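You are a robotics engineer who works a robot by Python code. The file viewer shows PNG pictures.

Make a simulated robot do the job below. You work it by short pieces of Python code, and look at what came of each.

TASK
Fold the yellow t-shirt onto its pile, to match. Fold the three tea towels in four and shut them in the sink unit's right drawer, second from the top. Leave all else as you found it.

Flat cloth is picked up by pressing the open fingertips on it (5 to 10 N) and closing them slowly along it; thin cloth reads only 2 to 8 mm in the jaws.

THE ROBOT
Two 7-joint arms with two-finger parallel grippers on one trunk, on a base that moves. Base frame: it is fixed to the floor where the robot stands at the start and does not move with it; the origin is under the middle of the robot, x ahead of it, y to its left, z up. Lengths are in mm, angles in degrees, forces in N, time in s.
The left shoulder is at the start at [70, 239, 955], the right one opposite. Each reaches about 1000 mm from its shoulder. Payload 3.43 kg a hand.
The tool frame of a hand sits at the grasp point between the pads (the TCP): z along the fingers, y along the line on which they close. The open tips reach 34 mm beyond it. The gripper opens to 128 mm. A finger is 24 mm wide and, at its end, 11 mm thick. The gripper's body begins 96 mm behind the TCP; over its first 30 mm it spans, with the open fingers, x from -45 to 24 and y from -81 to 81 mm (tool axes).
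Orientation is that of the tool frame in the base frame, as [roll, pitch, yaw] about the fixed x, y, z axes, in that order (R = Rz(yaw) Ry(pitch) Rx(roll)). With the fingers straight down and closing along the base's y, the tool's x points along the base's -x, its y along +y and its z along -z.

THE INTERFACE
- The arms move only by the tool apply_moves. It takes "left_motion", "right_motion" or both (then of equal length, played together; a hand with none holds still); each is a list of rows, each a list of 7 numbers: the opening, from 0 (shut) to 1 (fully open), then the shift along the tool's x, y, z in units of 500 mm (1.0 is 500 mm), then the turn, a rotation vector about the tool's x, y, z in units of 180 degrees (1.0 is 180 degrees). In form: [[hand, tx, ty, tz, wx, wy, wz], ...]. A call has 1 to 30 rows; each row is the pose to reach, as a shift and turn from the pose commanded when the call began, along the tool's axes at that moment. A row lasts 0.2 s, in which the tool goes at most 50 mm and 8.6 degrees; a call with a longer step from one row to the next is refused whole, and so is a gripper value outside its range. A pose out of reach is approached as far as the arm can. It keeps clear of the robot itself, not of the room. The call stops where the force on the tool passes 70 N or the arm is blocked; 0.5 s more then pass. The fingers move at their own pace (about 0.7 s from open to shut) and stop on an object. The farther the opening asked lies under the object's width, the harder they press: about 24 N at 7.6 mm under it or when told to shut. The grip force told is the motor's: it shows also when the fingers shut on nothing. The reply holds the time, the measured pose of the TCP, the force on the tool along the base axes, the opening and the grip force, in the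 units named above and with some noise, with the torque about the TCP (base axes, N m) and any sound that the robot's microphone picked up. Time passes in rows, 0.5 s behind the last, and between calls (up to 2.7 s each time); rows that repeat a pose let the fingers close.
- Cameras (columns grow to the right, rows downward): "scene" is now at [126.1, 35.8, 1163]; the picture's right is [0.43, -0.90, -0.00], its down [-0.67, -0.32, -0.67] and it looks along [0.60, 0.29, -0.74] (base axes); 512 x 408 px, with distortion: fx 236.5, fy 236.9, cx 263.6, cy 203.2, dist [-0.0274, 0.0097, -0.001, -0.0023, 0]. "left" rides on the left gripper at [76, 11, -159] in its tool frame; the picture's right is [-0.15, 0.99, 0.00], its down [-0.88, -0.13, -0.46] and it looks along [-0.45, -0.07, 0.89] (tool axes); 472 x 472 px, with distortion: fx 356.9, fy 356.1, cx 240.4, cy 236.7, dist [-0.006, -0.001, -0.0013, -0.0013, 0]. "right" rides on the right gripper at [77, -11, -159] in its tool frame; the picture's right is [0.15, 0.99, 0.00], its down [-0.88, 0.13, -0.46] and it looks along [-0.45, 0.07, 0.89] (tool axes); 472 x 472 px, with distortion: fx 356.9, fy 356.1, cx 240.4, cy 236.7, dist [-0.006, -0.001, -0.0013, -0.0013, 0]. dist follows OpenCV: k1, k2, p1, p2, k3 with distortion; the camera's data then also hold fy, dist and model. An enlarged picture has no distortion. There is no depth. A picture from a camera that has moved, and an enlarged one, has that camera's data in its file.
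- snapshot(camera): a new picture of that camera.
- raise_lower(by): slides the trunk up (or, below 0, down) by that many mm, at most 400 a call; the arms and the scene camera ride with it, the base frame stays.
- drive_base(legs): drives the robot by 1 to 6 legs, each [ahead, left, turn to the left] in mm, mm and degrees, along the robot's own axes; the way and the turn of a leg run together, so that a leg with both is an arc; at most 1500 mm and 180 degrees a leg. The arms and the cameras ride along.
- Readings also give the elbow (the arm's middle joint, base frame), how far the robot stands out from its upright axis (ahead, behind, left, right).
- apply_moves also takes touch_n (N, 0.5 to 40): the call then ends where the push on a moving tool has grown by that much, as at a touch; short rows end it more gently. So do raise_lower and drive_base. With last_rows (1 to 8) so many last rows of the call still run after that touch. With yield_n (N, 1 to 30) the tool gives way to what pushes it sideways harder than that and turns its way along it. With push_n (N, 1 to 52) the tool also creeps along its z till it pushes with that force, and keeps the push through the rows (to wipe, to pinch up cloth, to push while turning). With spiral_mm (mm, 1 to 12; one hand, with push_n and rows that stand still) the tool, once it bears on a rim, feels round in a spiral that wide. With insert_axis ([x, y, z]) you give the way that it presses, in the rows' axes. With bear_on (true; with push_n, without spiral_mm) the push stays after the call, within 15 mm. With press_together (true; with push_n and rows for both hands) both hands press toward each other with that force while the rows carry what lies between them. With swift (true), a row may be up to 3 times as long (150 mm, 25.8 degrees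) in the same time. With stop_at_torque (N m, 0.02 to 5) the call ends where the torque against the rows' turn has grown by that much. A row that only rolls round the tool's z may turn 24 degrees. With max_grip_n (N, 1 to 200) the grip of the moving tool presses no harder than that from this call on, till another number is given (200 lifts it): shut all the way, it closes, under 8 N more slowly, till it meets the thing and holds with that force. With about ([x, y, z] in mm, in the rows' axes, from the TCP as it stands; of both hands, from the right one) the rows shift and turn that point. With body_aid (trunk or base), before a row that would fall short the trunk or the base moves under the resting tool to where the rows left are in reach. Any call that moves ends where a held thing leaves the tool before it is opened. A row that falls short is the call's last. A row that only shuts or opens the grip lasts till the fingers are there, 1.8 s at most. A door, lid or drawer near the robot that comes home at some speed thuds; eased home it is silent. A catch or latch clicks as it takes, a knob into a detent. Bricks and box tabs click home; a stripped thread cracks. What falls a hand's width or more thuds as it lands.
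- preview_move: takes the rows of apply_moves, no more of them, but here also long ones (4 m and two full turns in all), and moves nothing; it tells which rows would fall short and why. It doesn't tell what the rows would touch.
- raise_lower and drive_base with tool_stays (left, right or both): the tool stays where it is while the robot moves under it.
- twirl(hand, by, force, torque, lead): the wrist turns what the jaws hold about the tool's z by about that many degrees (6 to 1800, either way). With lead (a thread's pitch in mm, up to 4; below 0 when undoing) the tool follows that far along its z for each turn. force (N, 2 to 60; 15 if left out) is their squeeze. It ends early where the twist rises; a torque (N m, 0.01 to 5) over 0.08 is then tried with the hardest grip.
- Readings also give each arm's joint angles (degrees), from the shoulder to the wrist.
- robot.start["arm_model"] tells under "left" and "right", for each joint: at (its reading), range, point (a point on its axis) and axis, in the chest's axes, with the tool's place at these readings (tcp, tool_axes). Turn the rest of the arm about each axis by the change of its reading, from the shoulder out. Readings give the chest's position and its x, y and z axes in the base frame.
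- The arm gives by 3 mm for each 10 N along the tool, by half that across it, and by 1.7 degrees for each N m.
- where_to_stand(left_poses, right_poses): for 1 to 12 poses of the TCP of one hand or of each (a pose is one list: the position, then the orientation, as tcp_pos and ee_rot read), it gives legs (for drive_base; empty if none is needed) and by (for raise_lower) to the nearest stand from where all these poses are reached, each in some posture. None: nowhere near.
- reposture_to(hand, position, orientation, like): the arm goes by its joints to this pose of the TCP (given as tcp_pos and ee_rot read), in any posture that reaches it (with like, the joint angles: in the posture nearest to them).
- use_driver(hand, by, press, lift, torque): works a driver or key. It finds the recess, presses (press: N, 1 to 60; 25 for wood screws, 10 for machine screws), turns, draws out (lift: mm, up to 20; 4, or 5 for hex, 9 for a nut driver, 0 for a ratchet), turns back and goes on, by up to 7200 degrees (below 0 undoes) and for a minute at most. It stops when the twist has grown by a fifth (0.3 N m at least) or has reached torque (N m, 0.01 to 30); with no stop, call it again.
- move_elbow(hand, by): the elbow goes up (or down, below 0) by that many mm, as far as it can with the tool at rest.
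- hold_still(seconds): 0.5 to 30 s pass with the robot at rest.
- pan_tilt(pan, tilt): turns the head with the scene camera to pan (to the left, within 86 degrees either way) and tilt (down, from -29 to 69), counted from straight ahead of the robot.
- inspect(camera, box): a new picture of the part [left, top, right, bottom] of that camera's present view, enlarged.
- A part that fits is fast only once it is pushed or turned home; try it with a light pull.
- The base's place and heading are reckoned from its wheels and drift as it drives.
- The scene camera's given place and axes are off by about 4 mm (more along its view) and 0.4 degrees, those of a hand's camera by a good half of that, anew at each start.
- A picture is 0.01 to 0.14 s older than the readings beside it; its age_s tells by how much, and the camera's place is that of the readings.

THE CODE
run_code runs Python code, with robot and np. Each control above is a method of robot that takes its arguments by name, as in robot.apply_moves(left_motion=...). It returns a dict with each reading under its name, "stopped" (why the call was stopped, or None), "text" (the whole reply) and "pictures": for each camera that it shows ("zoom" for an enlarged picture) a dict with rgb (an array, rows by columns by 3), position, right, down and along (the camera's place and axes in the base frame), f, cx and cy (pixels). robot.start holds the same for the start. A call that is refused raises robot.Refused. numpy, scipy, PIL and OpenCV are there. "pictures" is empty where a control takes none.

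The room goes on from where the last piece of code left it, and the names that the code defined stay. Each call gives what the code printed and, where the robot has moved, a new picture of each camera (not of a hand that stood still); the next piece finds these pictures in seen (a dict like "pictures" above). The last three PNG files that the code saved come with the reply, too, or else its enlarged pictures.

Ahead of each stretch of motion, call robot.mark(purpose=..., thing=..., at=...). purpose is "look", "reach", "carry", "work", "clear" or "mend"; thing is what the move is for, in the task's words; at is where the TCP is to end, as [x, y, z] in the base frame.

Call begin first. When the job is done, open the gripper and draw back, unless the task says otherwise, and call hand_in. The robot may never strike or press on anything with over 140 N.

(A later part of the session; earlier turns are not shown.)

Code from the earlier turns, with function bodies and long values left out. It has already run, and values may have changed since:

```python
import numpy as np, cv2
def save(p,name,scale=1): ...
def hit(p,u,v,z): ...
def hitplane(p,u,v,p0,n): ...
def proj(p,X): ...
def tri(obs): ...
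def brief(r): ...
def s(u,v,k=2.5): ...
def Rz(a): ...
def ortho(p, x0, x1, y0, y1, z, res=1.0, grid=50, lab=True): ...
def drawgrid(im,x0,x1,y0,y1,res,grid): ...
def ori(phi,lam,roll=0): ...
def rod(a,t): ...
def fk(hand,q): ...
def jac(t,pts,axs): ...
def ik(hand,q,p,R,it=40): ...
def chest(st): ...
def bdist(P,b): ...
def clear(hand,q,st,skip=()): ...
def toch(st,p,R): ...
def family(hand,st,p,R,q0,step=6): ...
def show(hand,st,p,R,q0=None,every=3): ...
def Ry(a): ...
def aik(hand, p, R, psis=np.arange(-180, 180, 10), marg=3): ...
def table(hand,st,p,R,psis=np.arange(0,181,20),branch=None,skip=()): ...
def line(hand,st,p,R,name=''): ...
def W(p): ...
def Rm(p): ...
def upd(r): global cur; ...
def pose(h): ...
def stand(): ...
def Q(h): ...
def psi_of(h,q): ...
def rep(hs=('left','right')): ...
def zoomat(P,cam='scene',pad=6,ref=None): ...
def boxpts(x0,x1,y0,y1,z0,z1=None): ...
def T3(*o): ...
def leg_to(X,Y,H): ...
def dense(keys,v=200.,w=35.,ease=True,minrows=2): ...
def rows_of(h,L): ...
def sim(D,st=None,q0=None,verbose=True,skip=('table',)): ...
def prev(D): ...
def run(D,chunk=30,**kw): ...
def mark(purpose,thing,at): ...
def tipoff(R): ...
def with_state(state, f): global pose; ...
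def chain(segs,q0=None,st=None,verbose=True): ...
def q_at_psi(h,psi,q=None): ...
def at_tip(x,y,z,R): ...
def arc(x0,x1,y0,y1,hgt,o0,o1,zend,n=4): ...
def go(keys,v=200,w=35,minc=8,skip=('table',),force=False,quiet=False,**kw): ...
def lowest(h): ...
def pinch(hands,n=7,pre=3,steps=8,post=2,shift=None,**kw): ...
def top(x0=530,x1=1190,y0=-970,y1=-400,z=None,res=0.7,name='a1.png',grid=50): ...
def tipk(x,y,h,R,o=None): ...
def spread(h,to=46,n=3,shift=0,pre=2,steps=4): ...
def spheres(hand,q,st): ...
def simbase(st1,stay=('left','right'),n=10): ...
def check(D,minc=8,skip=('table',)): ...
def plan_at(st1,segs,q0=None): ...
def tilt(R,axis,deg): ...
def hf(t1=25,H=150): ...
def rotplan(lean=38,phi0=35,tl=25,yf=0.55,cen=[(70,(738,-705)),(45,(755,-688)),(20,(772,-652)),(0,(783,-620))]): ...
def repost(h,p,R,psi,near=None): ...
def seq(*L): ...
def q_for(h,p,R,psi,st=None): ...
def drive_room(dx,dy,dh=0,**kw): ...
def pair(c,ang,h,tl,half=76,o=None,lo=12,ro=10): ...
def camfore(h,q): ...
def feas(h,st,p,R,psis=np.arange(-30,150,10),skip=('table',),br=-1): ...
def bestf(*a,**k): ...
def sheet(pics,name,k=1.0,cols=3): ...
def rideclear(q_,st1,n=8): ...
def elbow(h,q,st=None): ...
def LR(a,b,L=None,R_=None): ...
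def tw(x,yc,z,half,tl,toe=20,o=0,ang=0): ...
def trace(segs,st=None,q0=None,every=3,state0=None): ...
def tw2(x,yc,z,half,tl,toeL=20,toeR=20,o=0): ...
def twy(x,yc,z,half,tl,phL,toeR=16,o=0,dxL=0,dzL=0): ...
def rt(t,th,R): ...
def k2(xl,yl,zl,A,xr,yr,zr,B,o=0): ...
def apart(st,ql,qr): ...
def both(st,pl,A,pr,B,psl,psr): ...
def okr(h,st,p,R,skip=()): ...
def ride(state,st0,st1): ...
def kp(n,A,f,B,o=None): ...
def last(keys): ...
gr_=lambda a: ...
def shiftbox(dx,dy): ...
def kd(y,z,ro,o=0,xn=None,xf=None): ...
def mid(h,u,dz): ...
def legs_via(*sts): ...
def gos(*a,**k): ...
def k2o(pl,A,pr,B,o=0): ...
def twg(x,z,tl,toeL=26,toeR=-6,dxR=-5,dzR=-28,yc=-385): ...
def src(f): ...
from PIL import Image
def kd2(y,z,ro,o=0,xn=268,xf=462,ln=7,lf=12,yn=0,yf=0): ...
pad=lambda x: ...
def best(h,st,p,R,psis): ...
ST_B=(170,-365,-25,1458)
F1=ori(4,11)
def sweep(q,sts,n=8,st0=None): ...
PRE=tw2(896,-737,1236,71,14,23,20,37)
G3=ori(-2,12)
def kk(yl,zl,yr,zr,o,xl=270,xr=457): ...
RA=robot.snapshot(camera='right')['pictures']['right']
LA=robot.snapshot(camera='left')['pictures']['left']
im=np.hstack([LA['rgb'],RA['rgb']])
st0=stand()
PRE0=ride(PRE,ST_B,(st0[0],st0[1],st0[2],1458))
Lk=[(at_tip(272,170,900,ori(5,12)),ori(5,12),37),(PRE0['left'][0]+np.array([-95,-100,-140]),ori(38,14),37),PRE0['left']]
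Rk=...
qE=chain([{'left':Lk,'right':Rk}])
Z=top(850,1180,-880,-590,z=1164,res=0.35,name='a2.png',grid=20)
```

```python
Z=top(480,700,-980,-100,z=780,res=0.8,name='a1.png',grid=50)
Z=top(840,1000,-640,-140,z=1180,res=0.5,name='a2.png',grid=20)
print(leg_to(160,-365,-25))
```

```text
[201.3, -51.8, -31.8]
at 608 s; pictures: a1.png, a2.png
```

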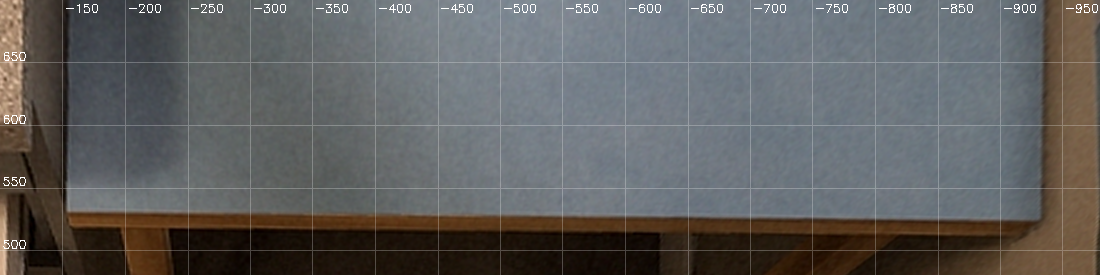

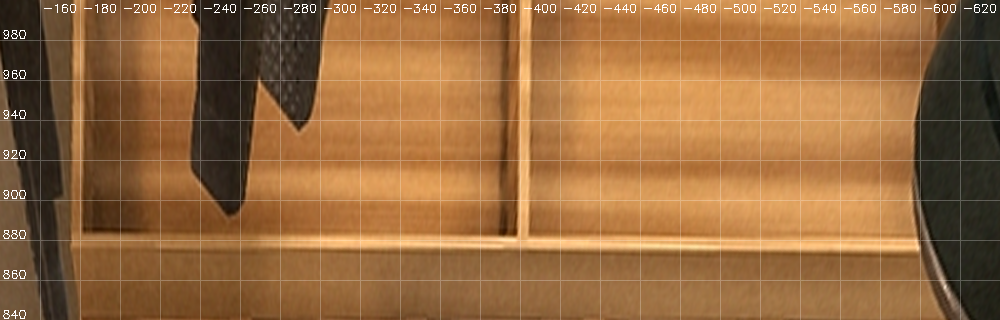

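```python
for st in ((160,-365,-25,1455),(168,-362,-24.5,1455),(168,-372,-26,1455)): print(st,clear('right',Q('right'),st))
r=upd(robot.drive_base(legs=[leg_to(160,-362,-24.5)])); rep()
print([lowest(h).round() for h in ('left','right')])
Z=zoomat(list(boxpts(860,1170,-880,-600,1161))); save(Z,'a1.png',2)
Z=top(850,1180,-880,-590,z=1164,res=0.35,name='a2.png',grid=20)
LA=robot.snapshot(camera='left')['pictures']['left']; RA=robot.snapshot(camera='right')['pictures']['right']
im=np.hstack([LA['rgb'],RA['rgb']]); Image.fromarray(im).resize((1888,944),Image.LANCZOS).save('a3.png')
```

```text
(160, -365, -25, 1455) (40, 'wallR', 'elbow')
(168, -362, -24.5, 1455) (46, 'wallR', 'elbow')
(168, -372, -26, 1455) (28, 'wallR', 'elbow')
t 610.9 stopped None stand [ 169.  -363.9  -25.2 1455.2]
 l p [ 891.4 -667.3 1272.2] z [0.23, -0.09, -0.97] y [0.39, 0.92, 0.01] F [-0.1  0.3  0.2] w 39.1 g 0.1
    q [ 85.   8. -71.  63.  65. -95.  52.] psi 72 clear (186, 'shelf', 'body')
 r p [ 893.8 -808.5 1270.8] z [0.23, 0.08, -0.97] y [-0.34, 0.94, 0.0] F [ 1.  -0.3 -1. ] w 37.8 g 0.1
    q [ 90.   8. -78.  39.  84. -84. -15.] psi 78 clear (40, 'wallR', 'elbow')
[array([ 890., -667., 1237.]), array([ 892., -809., 1235.])]
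at 611 s; pictures: scene, right, left, a1.png, a2.png, a3.png
```

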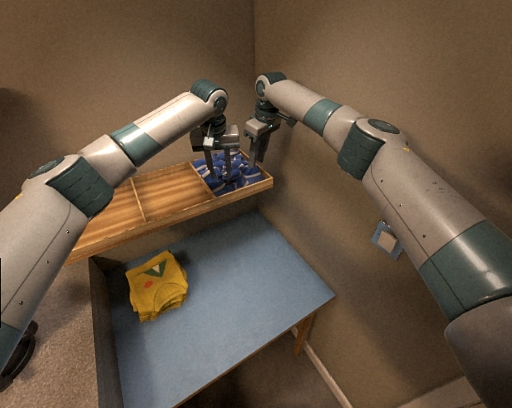

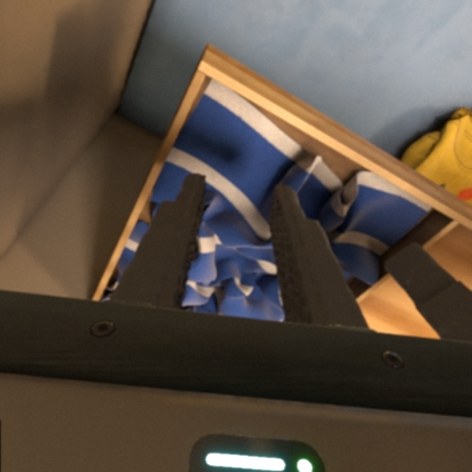

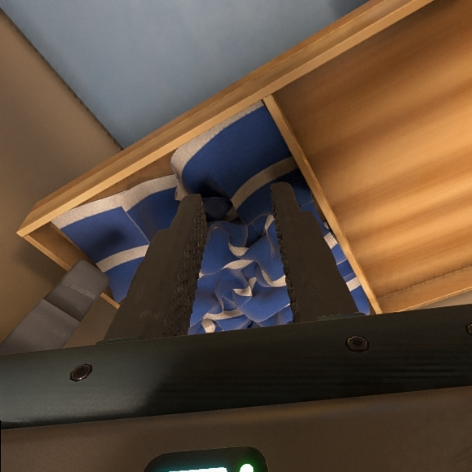

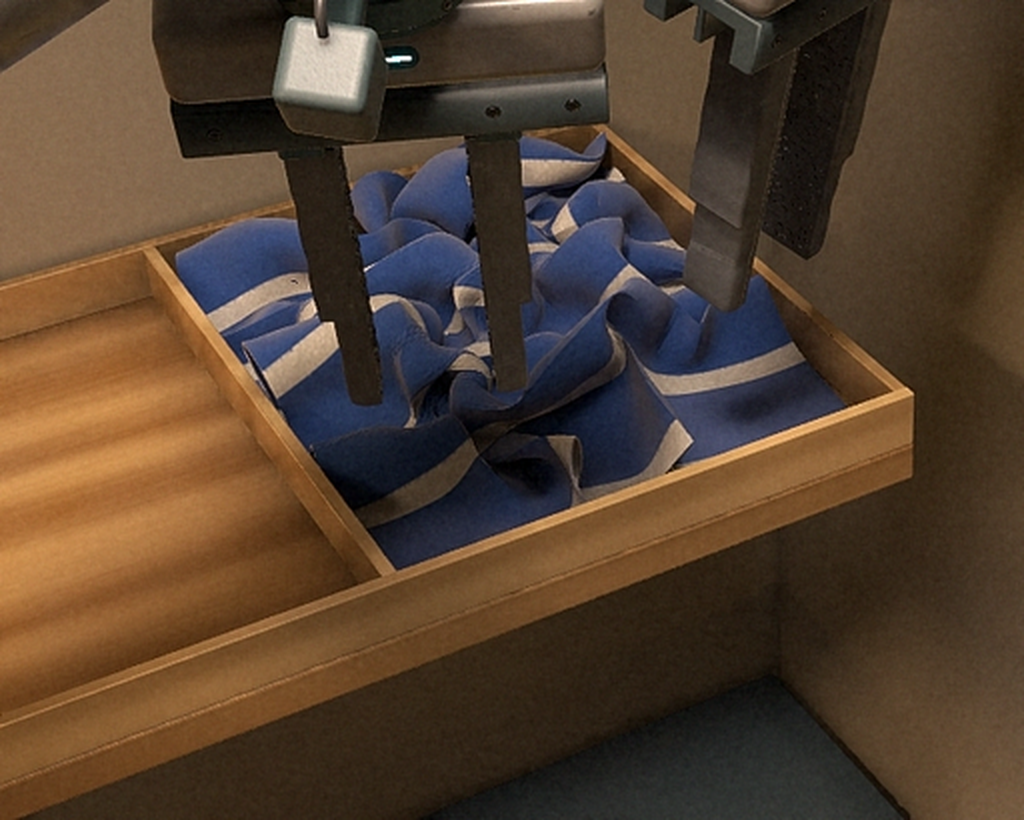

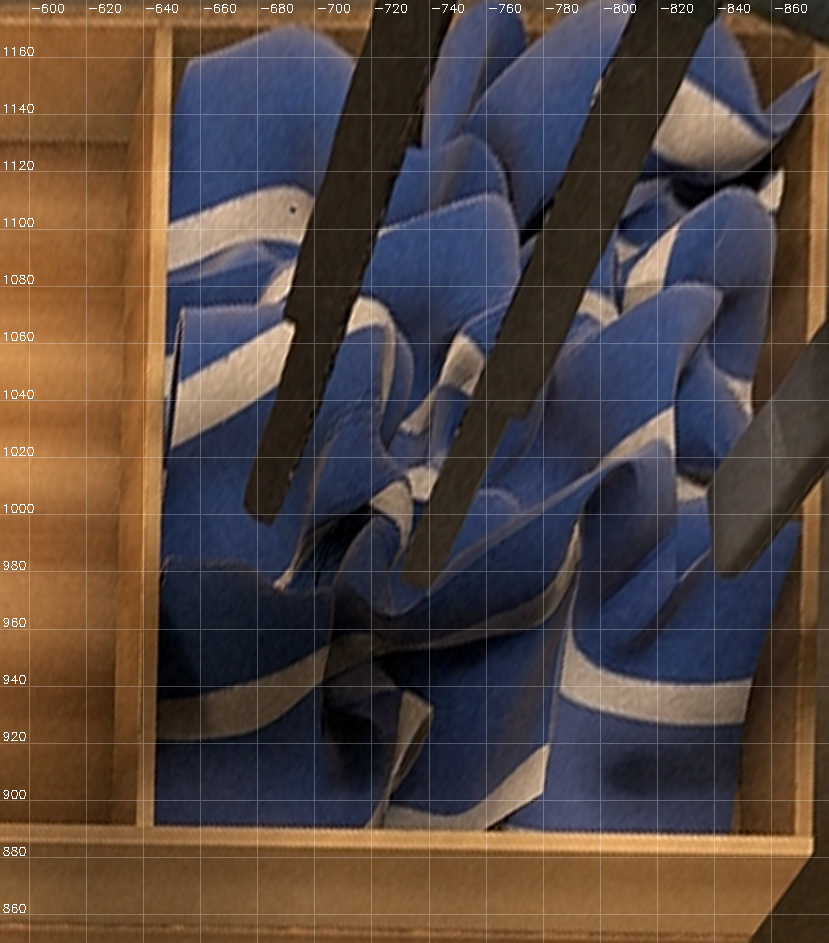

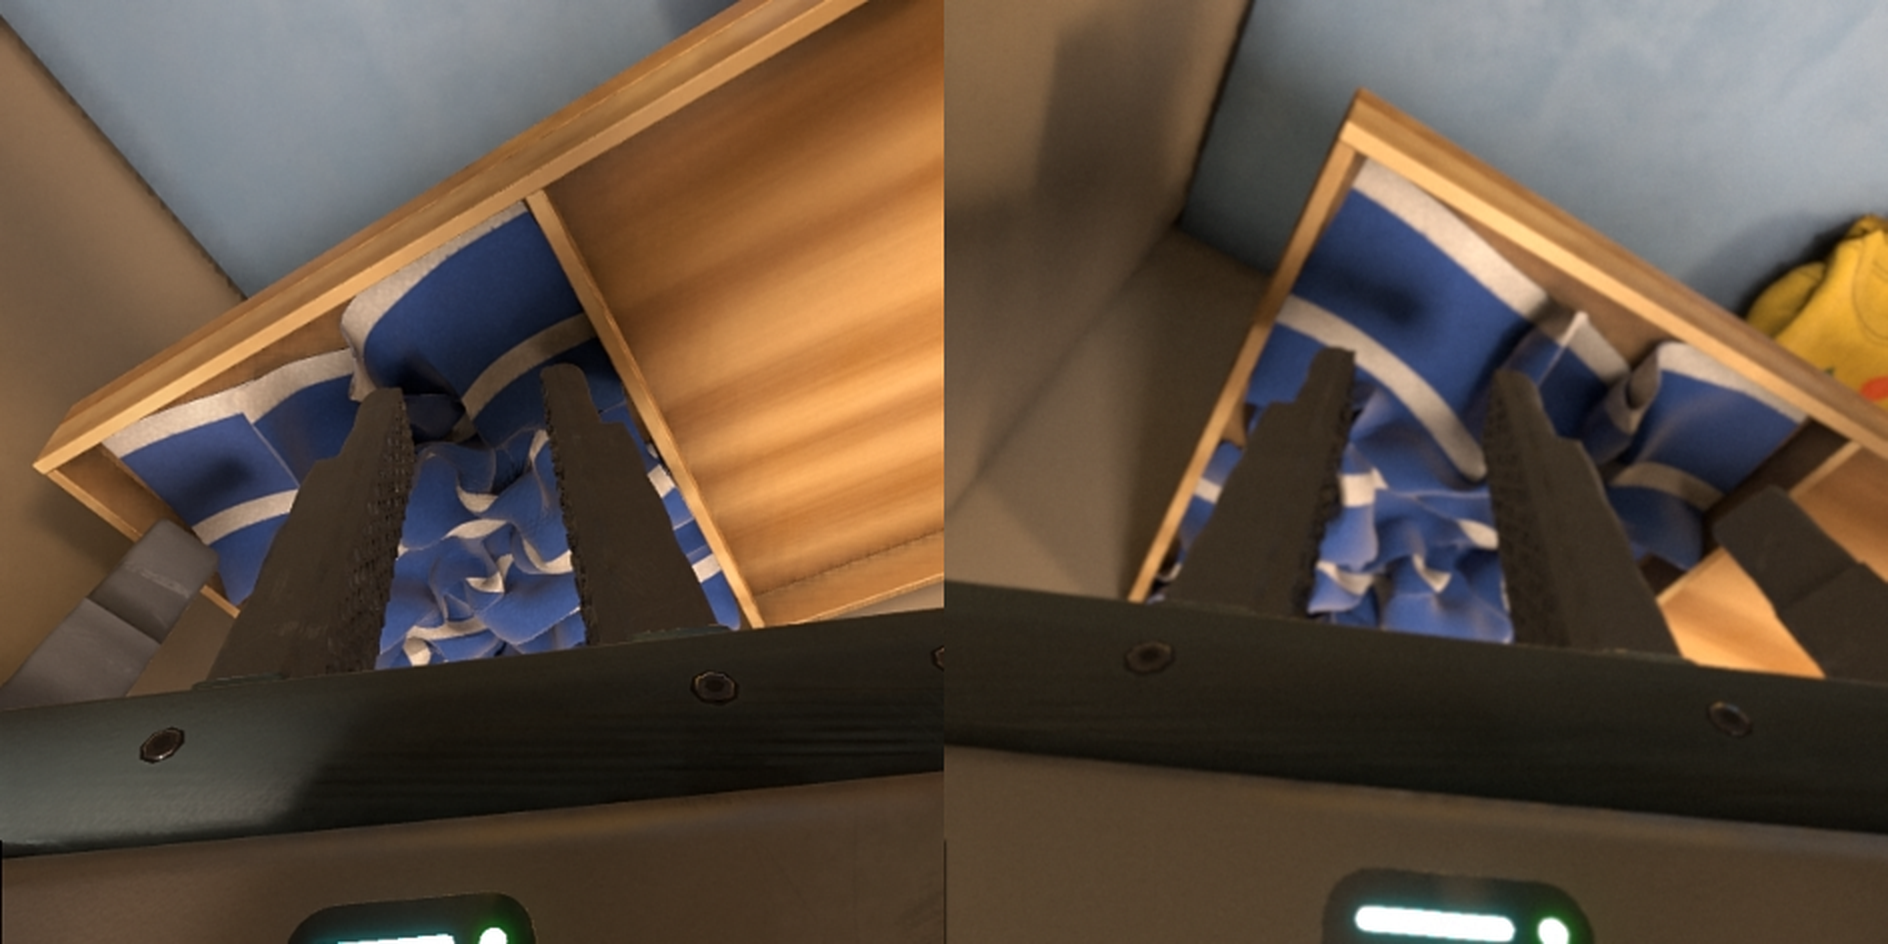

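```python
a=ortho(LA,850,990,-750,-600,1161,0.22,10); b=ortho(RA,850,990,-870,-720,1161,0.22,10)
save(np.hstack([a,b]),'a1.png')
print('rim corner R',LR((36,467),(1346,117)))
print('towel corner R',LR((103,444),(1366,160)))
print('divider front',LR((530,195),(1812,418)))
print('stripe2 right end',LR((193,527),(1283,308)))
```

```text
rim corner R ([860.5, -858.0, 1180.5], [1.7, 1.7])
towel corner R ([875.3, -846.8, 1158.5], [1.1, 1.1])
divider front ([880.3, -636.6, 1158.6], [1.6, 1.6])
stripe2 right end ([935.6, -852.1, 1161.0], [2.1, 2.1])
at 611 s; pictures: a1.png
```

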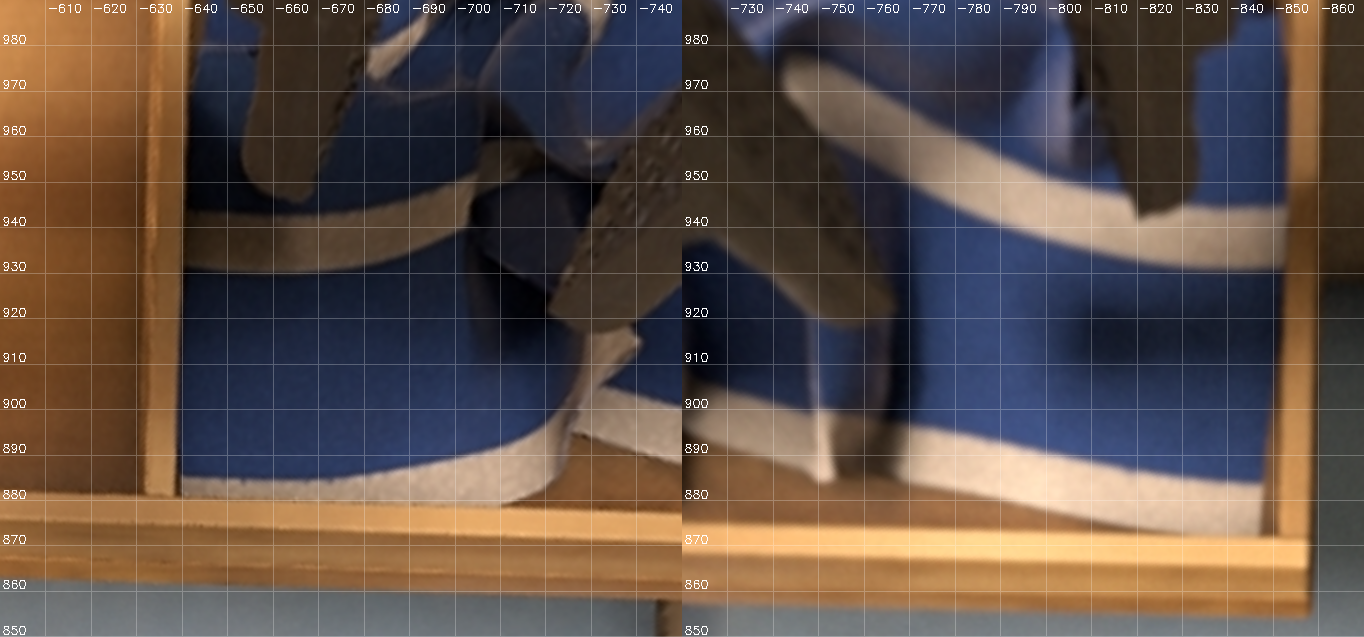

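```python
AL=ori(-23,13); BR=ori(20,14)
mark('reach','blue tea towel',(897,-742,1198))
r=gos(seq(k2o((895,-673,1200),AL,(897,-811,1200),BR,37),k2o((895,-673,1165),AL,(897,-811,1165),BR,37)),v=90,minc=0)
print([lowest(h).round(1) for h in ('left','right')])
LA=robot.snapshot(camera='left')['pictures']['left']; RA=robot.snapshot(camera='right')['pictures']['right']
im=np.hstack([LA['rgb'],RA['rgb']]); Image.fromarray(im).resize((1888,944),Image.LANCZOS).save('a3.png')
```

```text
left rows 7 err 0.1 clear (107, 'shelf', 'body', 6) table (509, 6) psi 72..72 end 72 lim 20 q [ 80.   7. -73.  57.  63. -89.  50.]
right rows 7 err 0.1 clear (47, 'wallR', 'elbow', 0) table (509, 6) psi 78..78 end 78 lim 29 q [ 85.   6. -79.  34.  83. -79. -19.]
 arms apart (0, 4)
  >> ["left joints allow a turn about the tool's z of: [220.0, -130.0]", "right joints allow a turn about the tool's z of: [190.0, -150.0]", 'stops so far: 1']
t 612.7 stopped None stand [ 169.3 -364.3  -25.2 1455.2]
 l p [ 896.8 -673.7 1200.1] z [0.21, -0.09, -0.97] y [0.39, 0.92, -0.0] F [-0.1  0.   0.6] w 39.1 g 0.0
    q [ 80.   7. -72.  59.  62. -90.  50.] psi 71 clear (114, 'shelf', 'body')
 r p [ 898.7 -810.5 1200. ] z [0.22, 0.08, -0.97] y [-0.34, 0.94, 0.0] F [ 0.  -0.9 -0.9] w 37.8 g 0.1
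    q [ 85.   7. -78.  36.  81. -79. -17.] psi 77 clear (47, 'wallR', 'elbow')
[array([ 894.9, -672.9, 1164.7]), array([ 897.2, -811. , 1164.6])]
at 613 s; pictures: scene, right, left, a3.png
```

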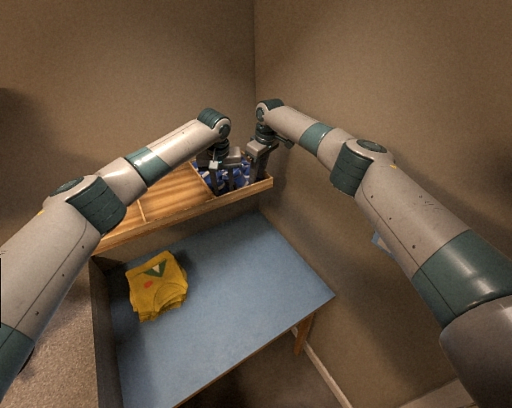

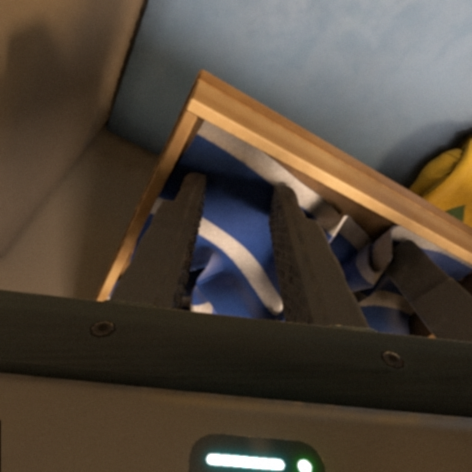

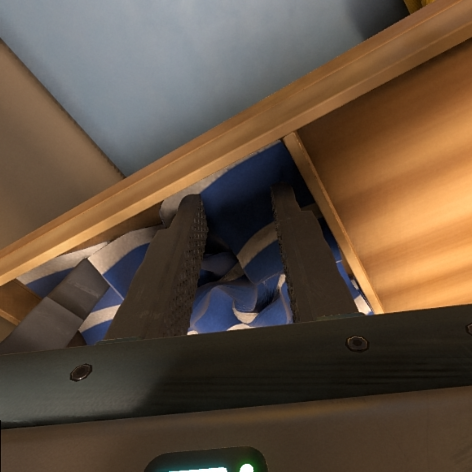

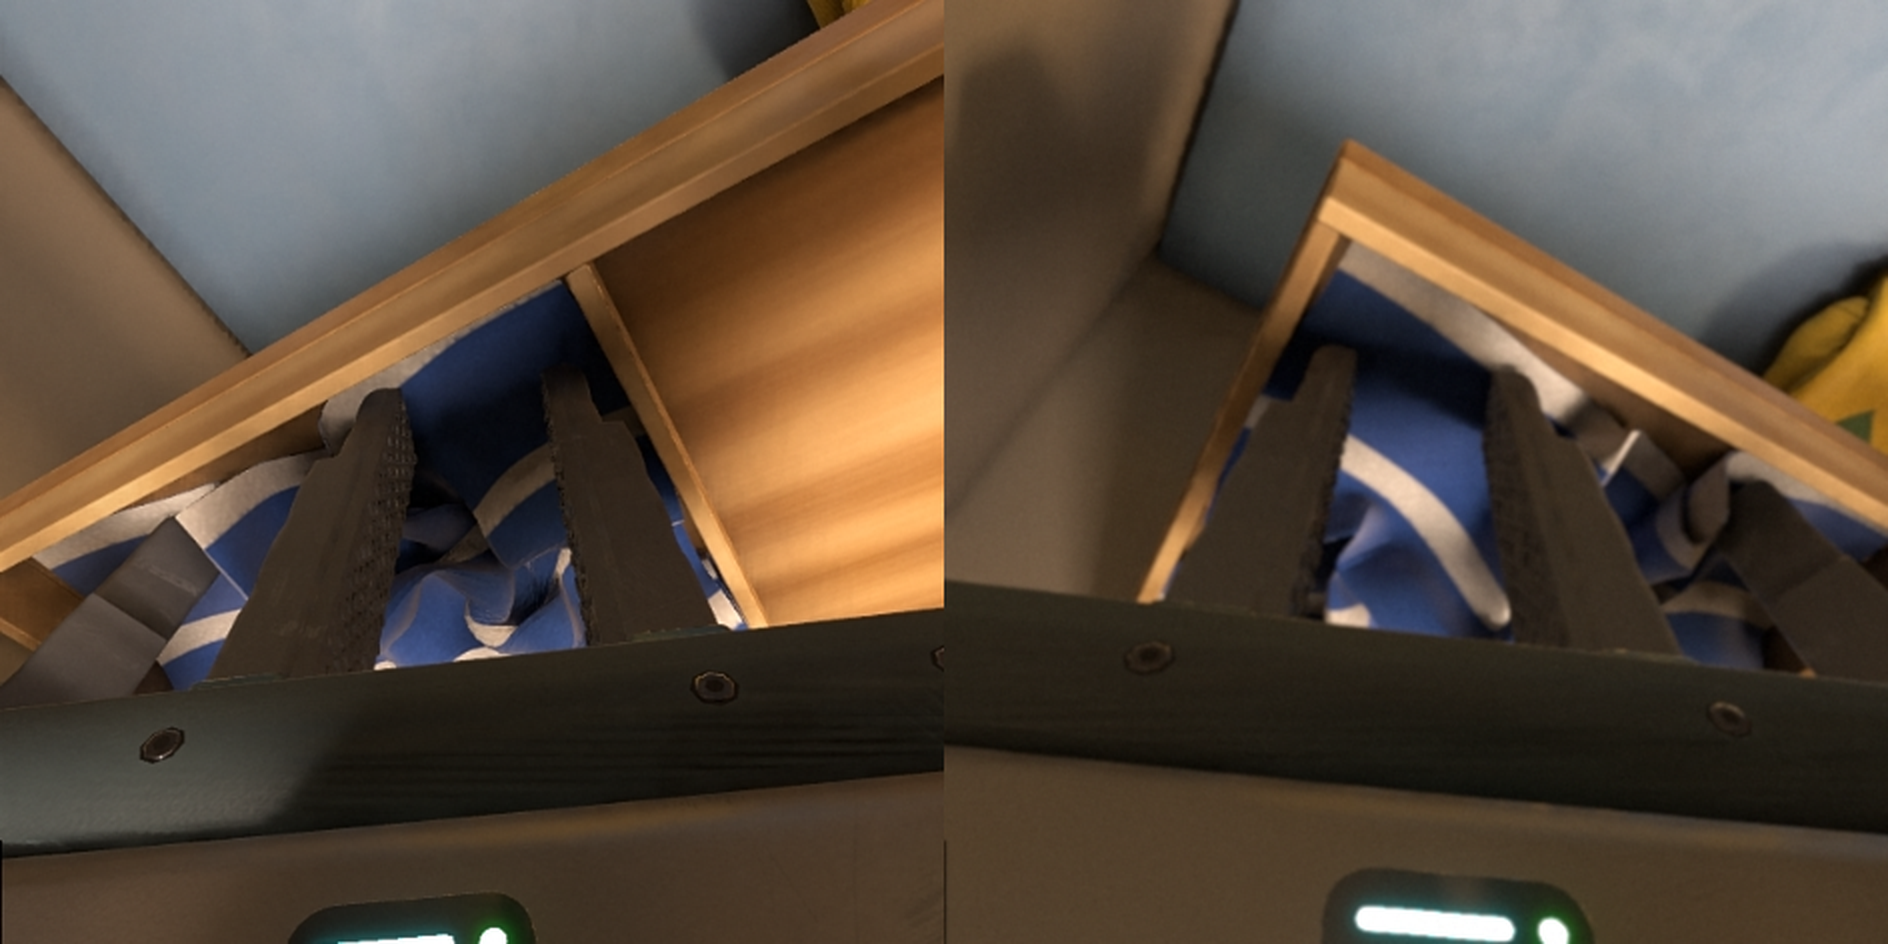

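```python
mark('work','blue tea towel',(899,-742,1195))
r=pinch(('left','right'),n=6.5,pre=3,steps=5,post=1)
ZL=robot.inspect(camera='left',box=[130,90,350,310])['pictures']['zoom'];ZR=robot.inspect(camera='right',box=[130,70,350,290])['pictures']['zoom']
save(np.hstack([ZL['rgb'],ZR['rgb']]),'a1.png')
```

```text
['stops so far: 1']
t 615.7 stopped None stand [ 167.4 -363.4  -25.2 1455.2]
 l p [ 898.1 -674.7 1197.2] z [0.21, -0.09, -0.97] y [0.39, 0.92, 0.0] F [-0.4  1.6  6.4] w 1.7 g 20.9
    q [ 80.   6. -72.  57.  62. -90.  49.] psi 71 clear (110, 'shelf', 'body')
 r p [ 899.8 -810.1 1197.5] z [0.23, 0.08, -0.97] y [-0.34, 0.94, -0.0] F [ 0.1 -1.5  5.5] w 1.9 g 20.1
    q [ 85.   7. -77.  35.  81. -79. -19.] psi 77 clear (50, 'wallR', 'wrist')
[array([ 896.1, -673.8, 1161.8]), array([ 898.5, -810.7, 1162.1])]
at 616 s; pictures: scene, right, left, a1.png
```

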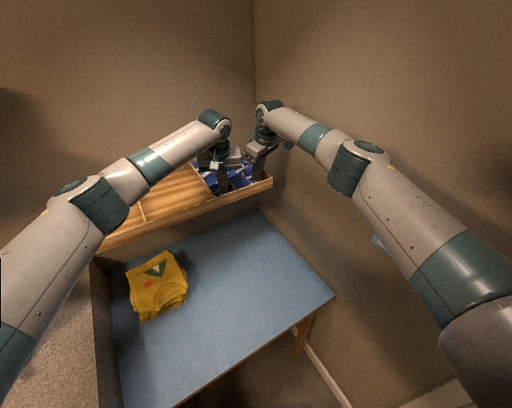

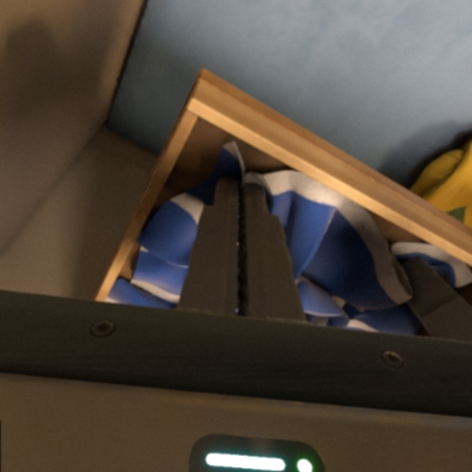

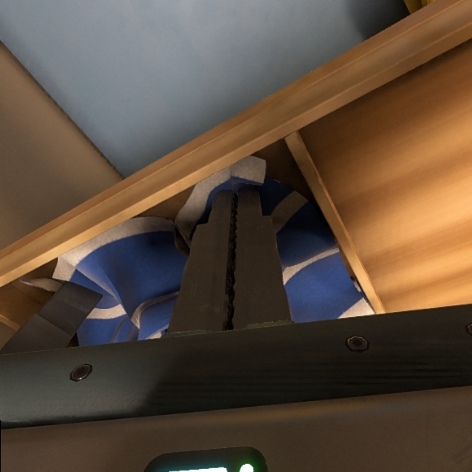

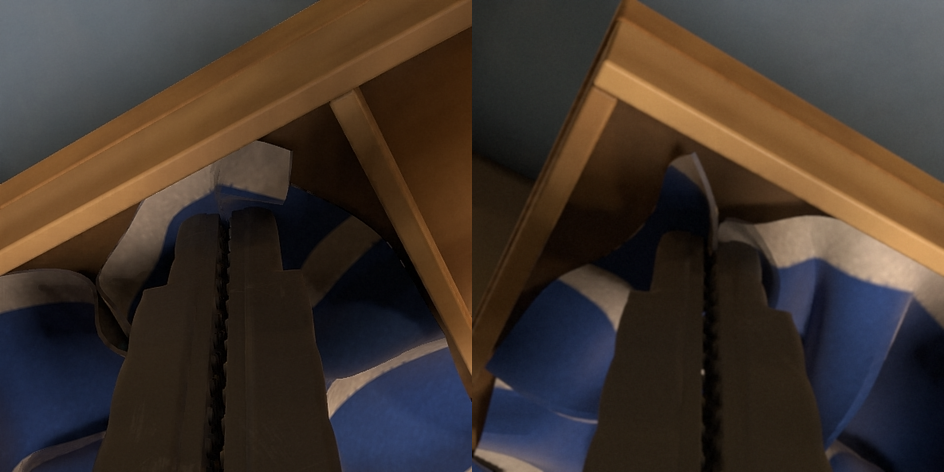

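```python
def kb(x,yc,z,tl,half=69,tL=23,tR=20): return tw2(x,yc,z,half,tl,tL,tR,0)
SEG=seq(kb(899,-741,1205,14),kb(902,-732,1290,17),kb(900,-722,1390,22))
qE=trace([SEG],every=2)
sweep(qE,[(-100,-228,-10,1455)],n=8)
print(ride({h:v[-1] for h,v in SEG.items()},stand(),(-100,-228,-10,1455)))
```

```text
0  |l [ 898 -674 1204] q[ 80   6 -72  56  63 -90  49] psi71 cf16 111shelf/body |r [ 900 -810 1204] q[ 85   5 -77  32  81 -79 -20] psi77 cf22 51wallR/wrist
2  |l [ 901 -671 1257] q[ 84   7 -71  58  64 -93  50] psi71 cf13 163shelf/body |r [ 901 -809 1257] q[ 89   5 -76  32  82 -83 -19] psi76 cf19 51wallR/wrist
4  |l [ 902 -662 1330] q[ 89   8 -69  62  65 -97  50] psi71 cf10 217wallR/body |r [ 902 -801 1330] q[ 93   7 -74  35  84 -86 -17] psi75 cf15 52wallR/elbow
6  |l [ 899 -655 1399] q[  93    9  -67   64   66 -100   51] psi71 cf7 227wshelf/elbow |r [ 899 -794 1399] q[ 98   8 -72  38  85 -88 -15] psi74 cf12 46wallR/elbow
8  |l [ 897 -652 1425] q[  95   10  -67   65   66 -101   52] psi71 cf6 230wshelf/elbow |r [ 897 -792 1425] q[ 99   8 -72  38  86 -88 -14] psi74 cf11 45wallR/elbow

[ 134. -347.  -23. 1455.] [(233, 'wshelf', 'elbow'), (73, 'wallR', 'elbow')] drawer 245
[ 101. -330.  -21. 1455.] [(246, 'wshelf', 'elbow'), (101, 'wallR', 'elbow')] drawer 241
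[  67. -313.  -19. 1455.] [(265, 'wshelf', 'elbow'), (130, 'wallR', 'elbow')] drawer 244
[  34. -296.  -18. 1455.] [(291, 'wshelf', 'elbow'), (159, 'wallR', 'elbow')] drawer 252
[   0. -279.  -16. 1455.] [(323, 'wshelf', 'elbow'), (189, 'wallR', 'elbow')] drawer 265
[ -33. -262.  -14. 1455.] [(324, 'wshelf', 'body'), (219, 'wallR', 'elbow')] drawer 283
[ -67. -245.  -12. 1455.] [(318, 'wshelf', 'body'), (250, 'wallR', 'elbow')] drawer 304
[-100. -228.  -10. 1455.] [(321, 'wshelf', 'body'), (281, 'wallR', 'elbow')] drawer 328
{'left': (array([ 679.4, -315. , 1425.1]), array([[-0.9,  0.1,  0.4],
       [ 0.1,  1. , -0.1],
       [-0.4,  0. , -0.9]]), 0), 'right': (array([ 716.2, -450.6, 1425.1]), array([[-0.8, -0.6,  0.3],
       [-0.5,  0.8,  0.2],
       [-0.4,  0. , -0.9]]), 0)}
at 616 s; pictures: none, as the robot has not moved
```

```python
mark('carry','blue tea towel',(897,-722,1425))
SEG=seq(kb(899,-741,1205,14),kb(903,-732,1290,18,70),kb(904,-721,1390,25,72))
trace([SEG],every=4)
r=gos(SEG,v=140,minc=0)
Z=zoomat(list(boxpts(860,1100,-880,-600,1161))+list(boxpts(880,920,-820,-630,1420))); save(Z,'a1.png',2)
```

```text
0  |l [ 898 -674 1204] q[ 80   6 -72  56  63 -90  49] psi71 cf16 111shelf/body |r [ 900 -810 1204] q[ 85   5 -77  32  81 -79 -20] psi77 cf22 51wallR/wrist
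4  |l [ 902 -661 1330] q[ 88   9 -69  63  64 -97  51] psi71 cf11 219wallR/body |r [ 902 -802 1330] q[ 93   8 -74  37  84 -85 -16] psi75 cf16 45wallR/elbow
8  |l [ 899 -647 1425] q[  95   12  -67   69   64 -100   53] psi72 cf9 217wshelf/elbow |r [ 899 -795 1425] q[ 98  10 -71  42  86 -86 -13] psi73 cf13 29wallR/elbow

left rows 11 err 0.0 clear (109, 'shelf', 'body', 0) table (511, 0) psi 71..72 end 72 lim 15 q [  95.   12.  -67.   69.   64. -100.   53.]
right rows 11 err 0.0 clear (29, 'wallR', 'elbow', 10) table (511, 0) psi 73..77 end 73 lim 28 q [ 98.  10. -71.  42.  86. -86. -13.]
 arms apart (-1, 0)
  >> ["left joints allow a turn about the tool's z of: [230.0, -130.0]", "right joints allow a turn about the tool's z of: [180.0, -160.0]", 'stops so far: 1']
t 618.5 stopped None stand [ 169.4 -364.1  -25.2 1455.3]
 l p [ 899.8 -646.3 1421.4] z [0.39, -0.17, -0.91] y [0.39, 0.92, -0.0] F [-0.7  0.5 -0.3] w 1.7 g 21.0
    q [  94.   12.  -66.   70.   64. -101.   54.] psi 71 clear (213, 'wshelf', 'elbow')
 r p [ 899.  -795.3 1421.1] z [0.39, 0.15, -0.91] y [-0.34, 0.94, 0.01] F [ 1.1 -0.7 -1.4] w 1.9 g 19.7
    q [ 98.  12. -70.  45.  86. -86. -11.] psi 72 clear (22, 'wallR', 'elbow')
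at 619 s; pictures: scene, right, left, a1.png
```

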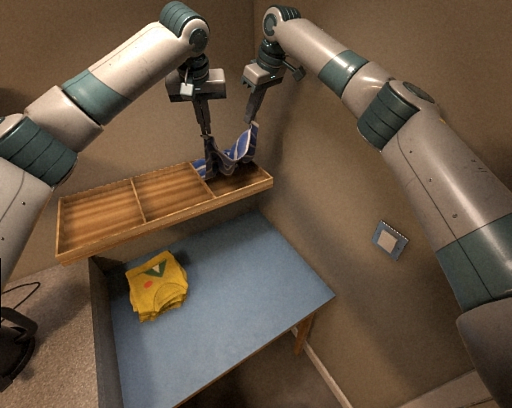

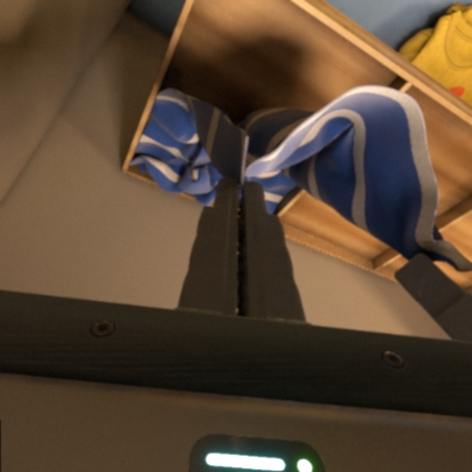

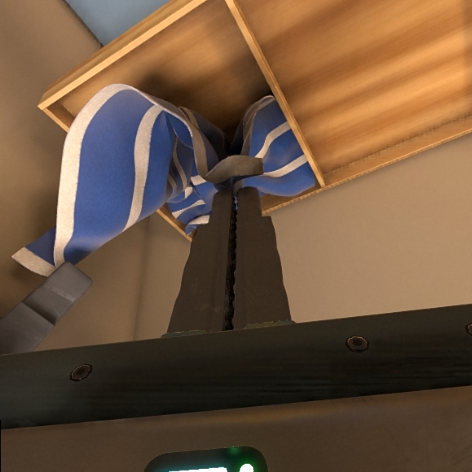

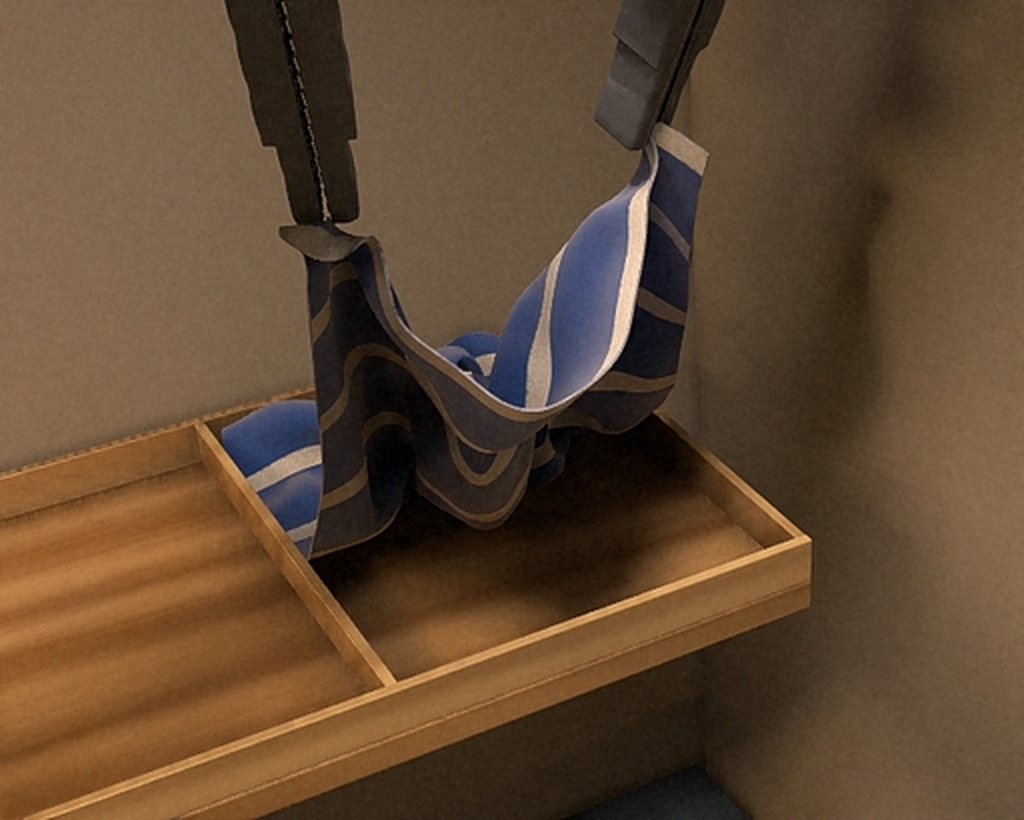

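```python
mark('carry','blue tea towel',(698,-383,1422))
r=upd(robot.drive_base(legs=[leg_to(-100,-228,-10)])); rep()
P=robot.snapshot(camera='scene')['pictures']['scene']; save(P,'a1.png',2)
```

```text
t 621.6 stopped None stand [ -94.7 -227.5  -10.1 1455.3]
 l p [ 683.7 -309.7 1421. ] z [0.42, -0.06, -0.91] y [0.13, 0.99, -0.0] F [-0.3  0.4  0.1] w 1.7 g 20.9
    q [  94.   12.  -66.   71.   64. -101.   54.] psi 71 clear (324, 'wshelf', 'body')
 r p [ 721.9 -453.2 1420.7] z [0.34, 0.24, -0.91] y [-0.57, 0.82, 0.0] F [ 0.8 -0.9 -0.6] w 1.9 g 19.8
    q [ 98.  12. -70.  46.  85. -86. -11.] psi 72 clear (255, 'wallR', 'elbow')
at 622 s; pictures: scene, right, left, a1.png
```

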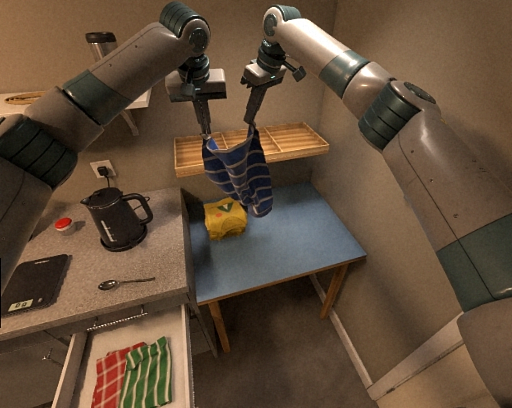

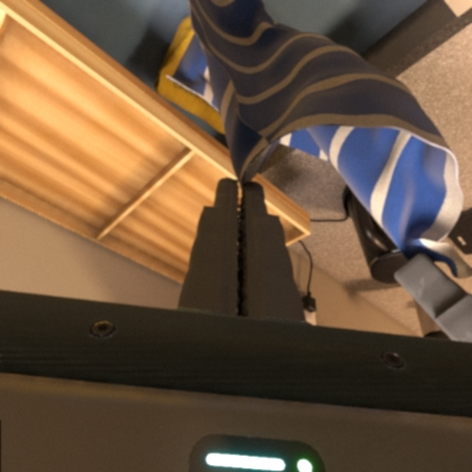

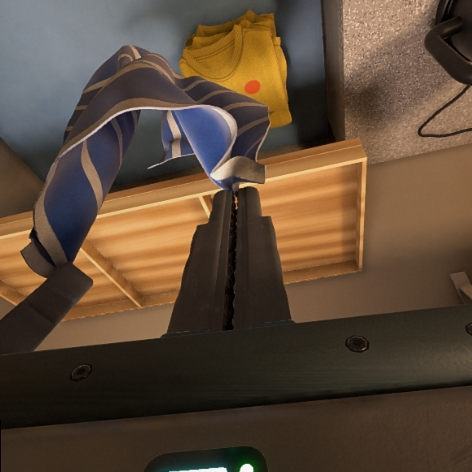

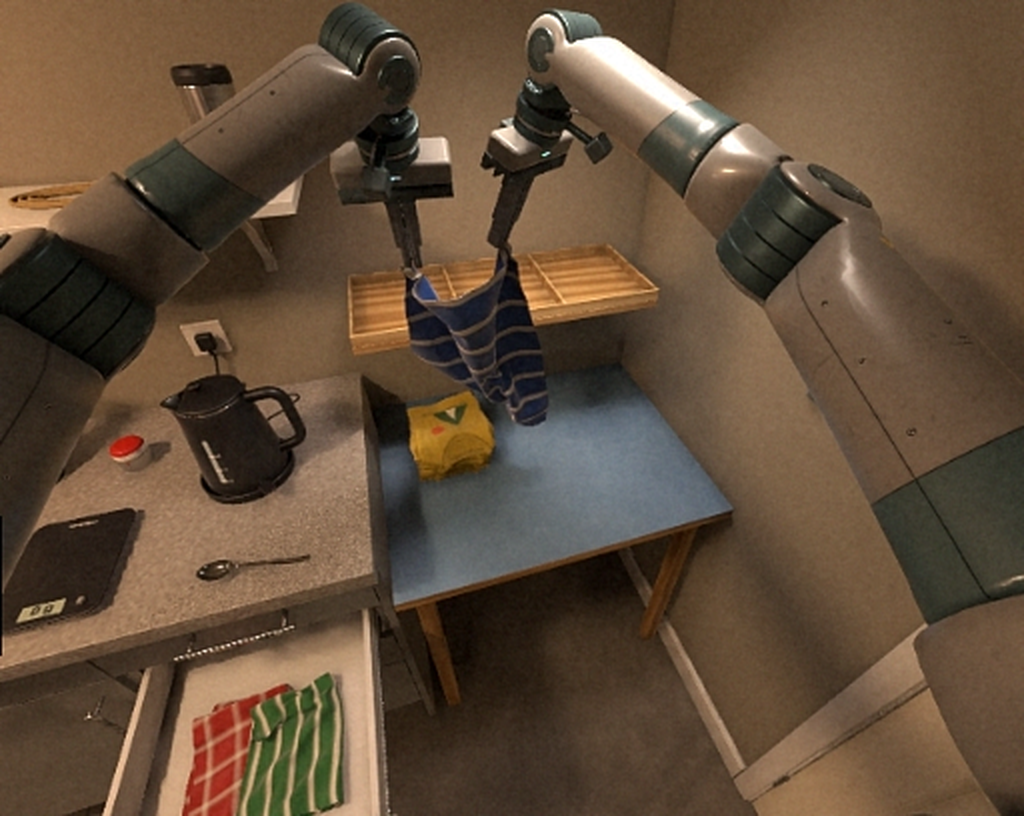

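```python
SEG=seq(tw2(600,-385,1345,90,25,18,24,0),tw2(440,-385,1245,103,22,23,16,0))
trace([SEG],every=3)
r=gos(SEG,v=170,minc=0)
Z=zoomat(list(boxpts(400,520,-580,-200,740))+list(boxpts(400,520,-580,-200,1270))); save(Z,'a1.png',2)
LA=robot.snapshot(camera='left')['pictures']['left']; RA=robot.snapshot(camera='right')['pictures']['right']
im=np.hstack([LA['rgb'],RA['rgb']]); Image.fromarray(im).resize((1888,944),Image.LANCZOS).save('a3.png')
```

```text
0  |l [ 679 -309 1419] q[  94   12  -67   71   64 -100   54] psi71 cf9 320wshelf/body |r [ 715 -455 1419] q[ 97  13 -71  48  85 -86  -9] psi73 cf11 247wallR/elbow
3  |l [ 616 -296 1391] q[  89   19  -65   90   66 -102   58] psi70 cf10 355wshelf/body |r [ 622 -474 1391] q[ 93  28 -71  82  82 -86  17] psi75 cf6 145wallR/elbow
6  |l [ 525 -286 1339] q[  84   23  -66  110   68 -105   67] psi70 cf15 342kettle/elbow |r [ 518 -485 1339] q[ 89  39 -73 107  79 -88  38] psi77 cf11 82casing/elbow
9  |l [ 443 -281 1285] q[  78   23  -68  124   67 -107   78] psi71 cf21 323kettle/elbow |r [ 442 -489 1285] q[ 84  44 -74 123  76 -88  50] psi79 cf17 44casing/elbow
10  |l [ 437 -281 1280] q[  78   23  -68  125   67 -107   79] psi71 cf22 322kettle/elbow |r [ 437 -489 1280] q[ 84  45 -75 124  75 -88  51] psi80 cf17 42casing/elbow

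left rows 13 err 0.1 clear (319, 'wshelf', 'body', 0) table (565, 12) psi 70..71 end 71 lim 8 q [  78.   23.  -68.  125.   67. -107.   79.]
right rows 13 err 0.1 clear (42, 'casing', 'elbow', 12) table (594, 12) psi 73..79 end 79 lim 20 q [ 84.  45. -75. 124.  75. -88.  51.]
 arms apart (32, 0)
  >> ["left joints allow a turn about the tool's z of: [260.0, -90.0]", "right joints allow a turn about the tool's z of: [130.0, -220.0]", 'stops so far: 1']
t 628.3 stopped None stand [ -97.6 -227.6  -10.1 1451.7]
 l p [ 436.1 -280.5 1280.2] z [0.35, -0.15, -0.93] y [0.39, 0.92, 0.0] F [ 0.1 -0.1  0.3] w 1.7 g 20.5
    q [ 86.  25. -77. 125.  71. -99.  83.] psi 80 clear (352, 'kettle', 'elbow')
 r p [ 435.3 -488.9 1279.9] z [0.36, 0.1, -0.93] y [-0.28, 0.96, -0.0] F [ 1.9 -0.6 -1.2] w 1.9 g 19.4
    q [ 84.  45. -74. 124.  76. -88.  51.] psi 79 clear (39, 'casing', 'elbow')
at 629 s; pictures: scene, right, left, a1.png, a3.png
```

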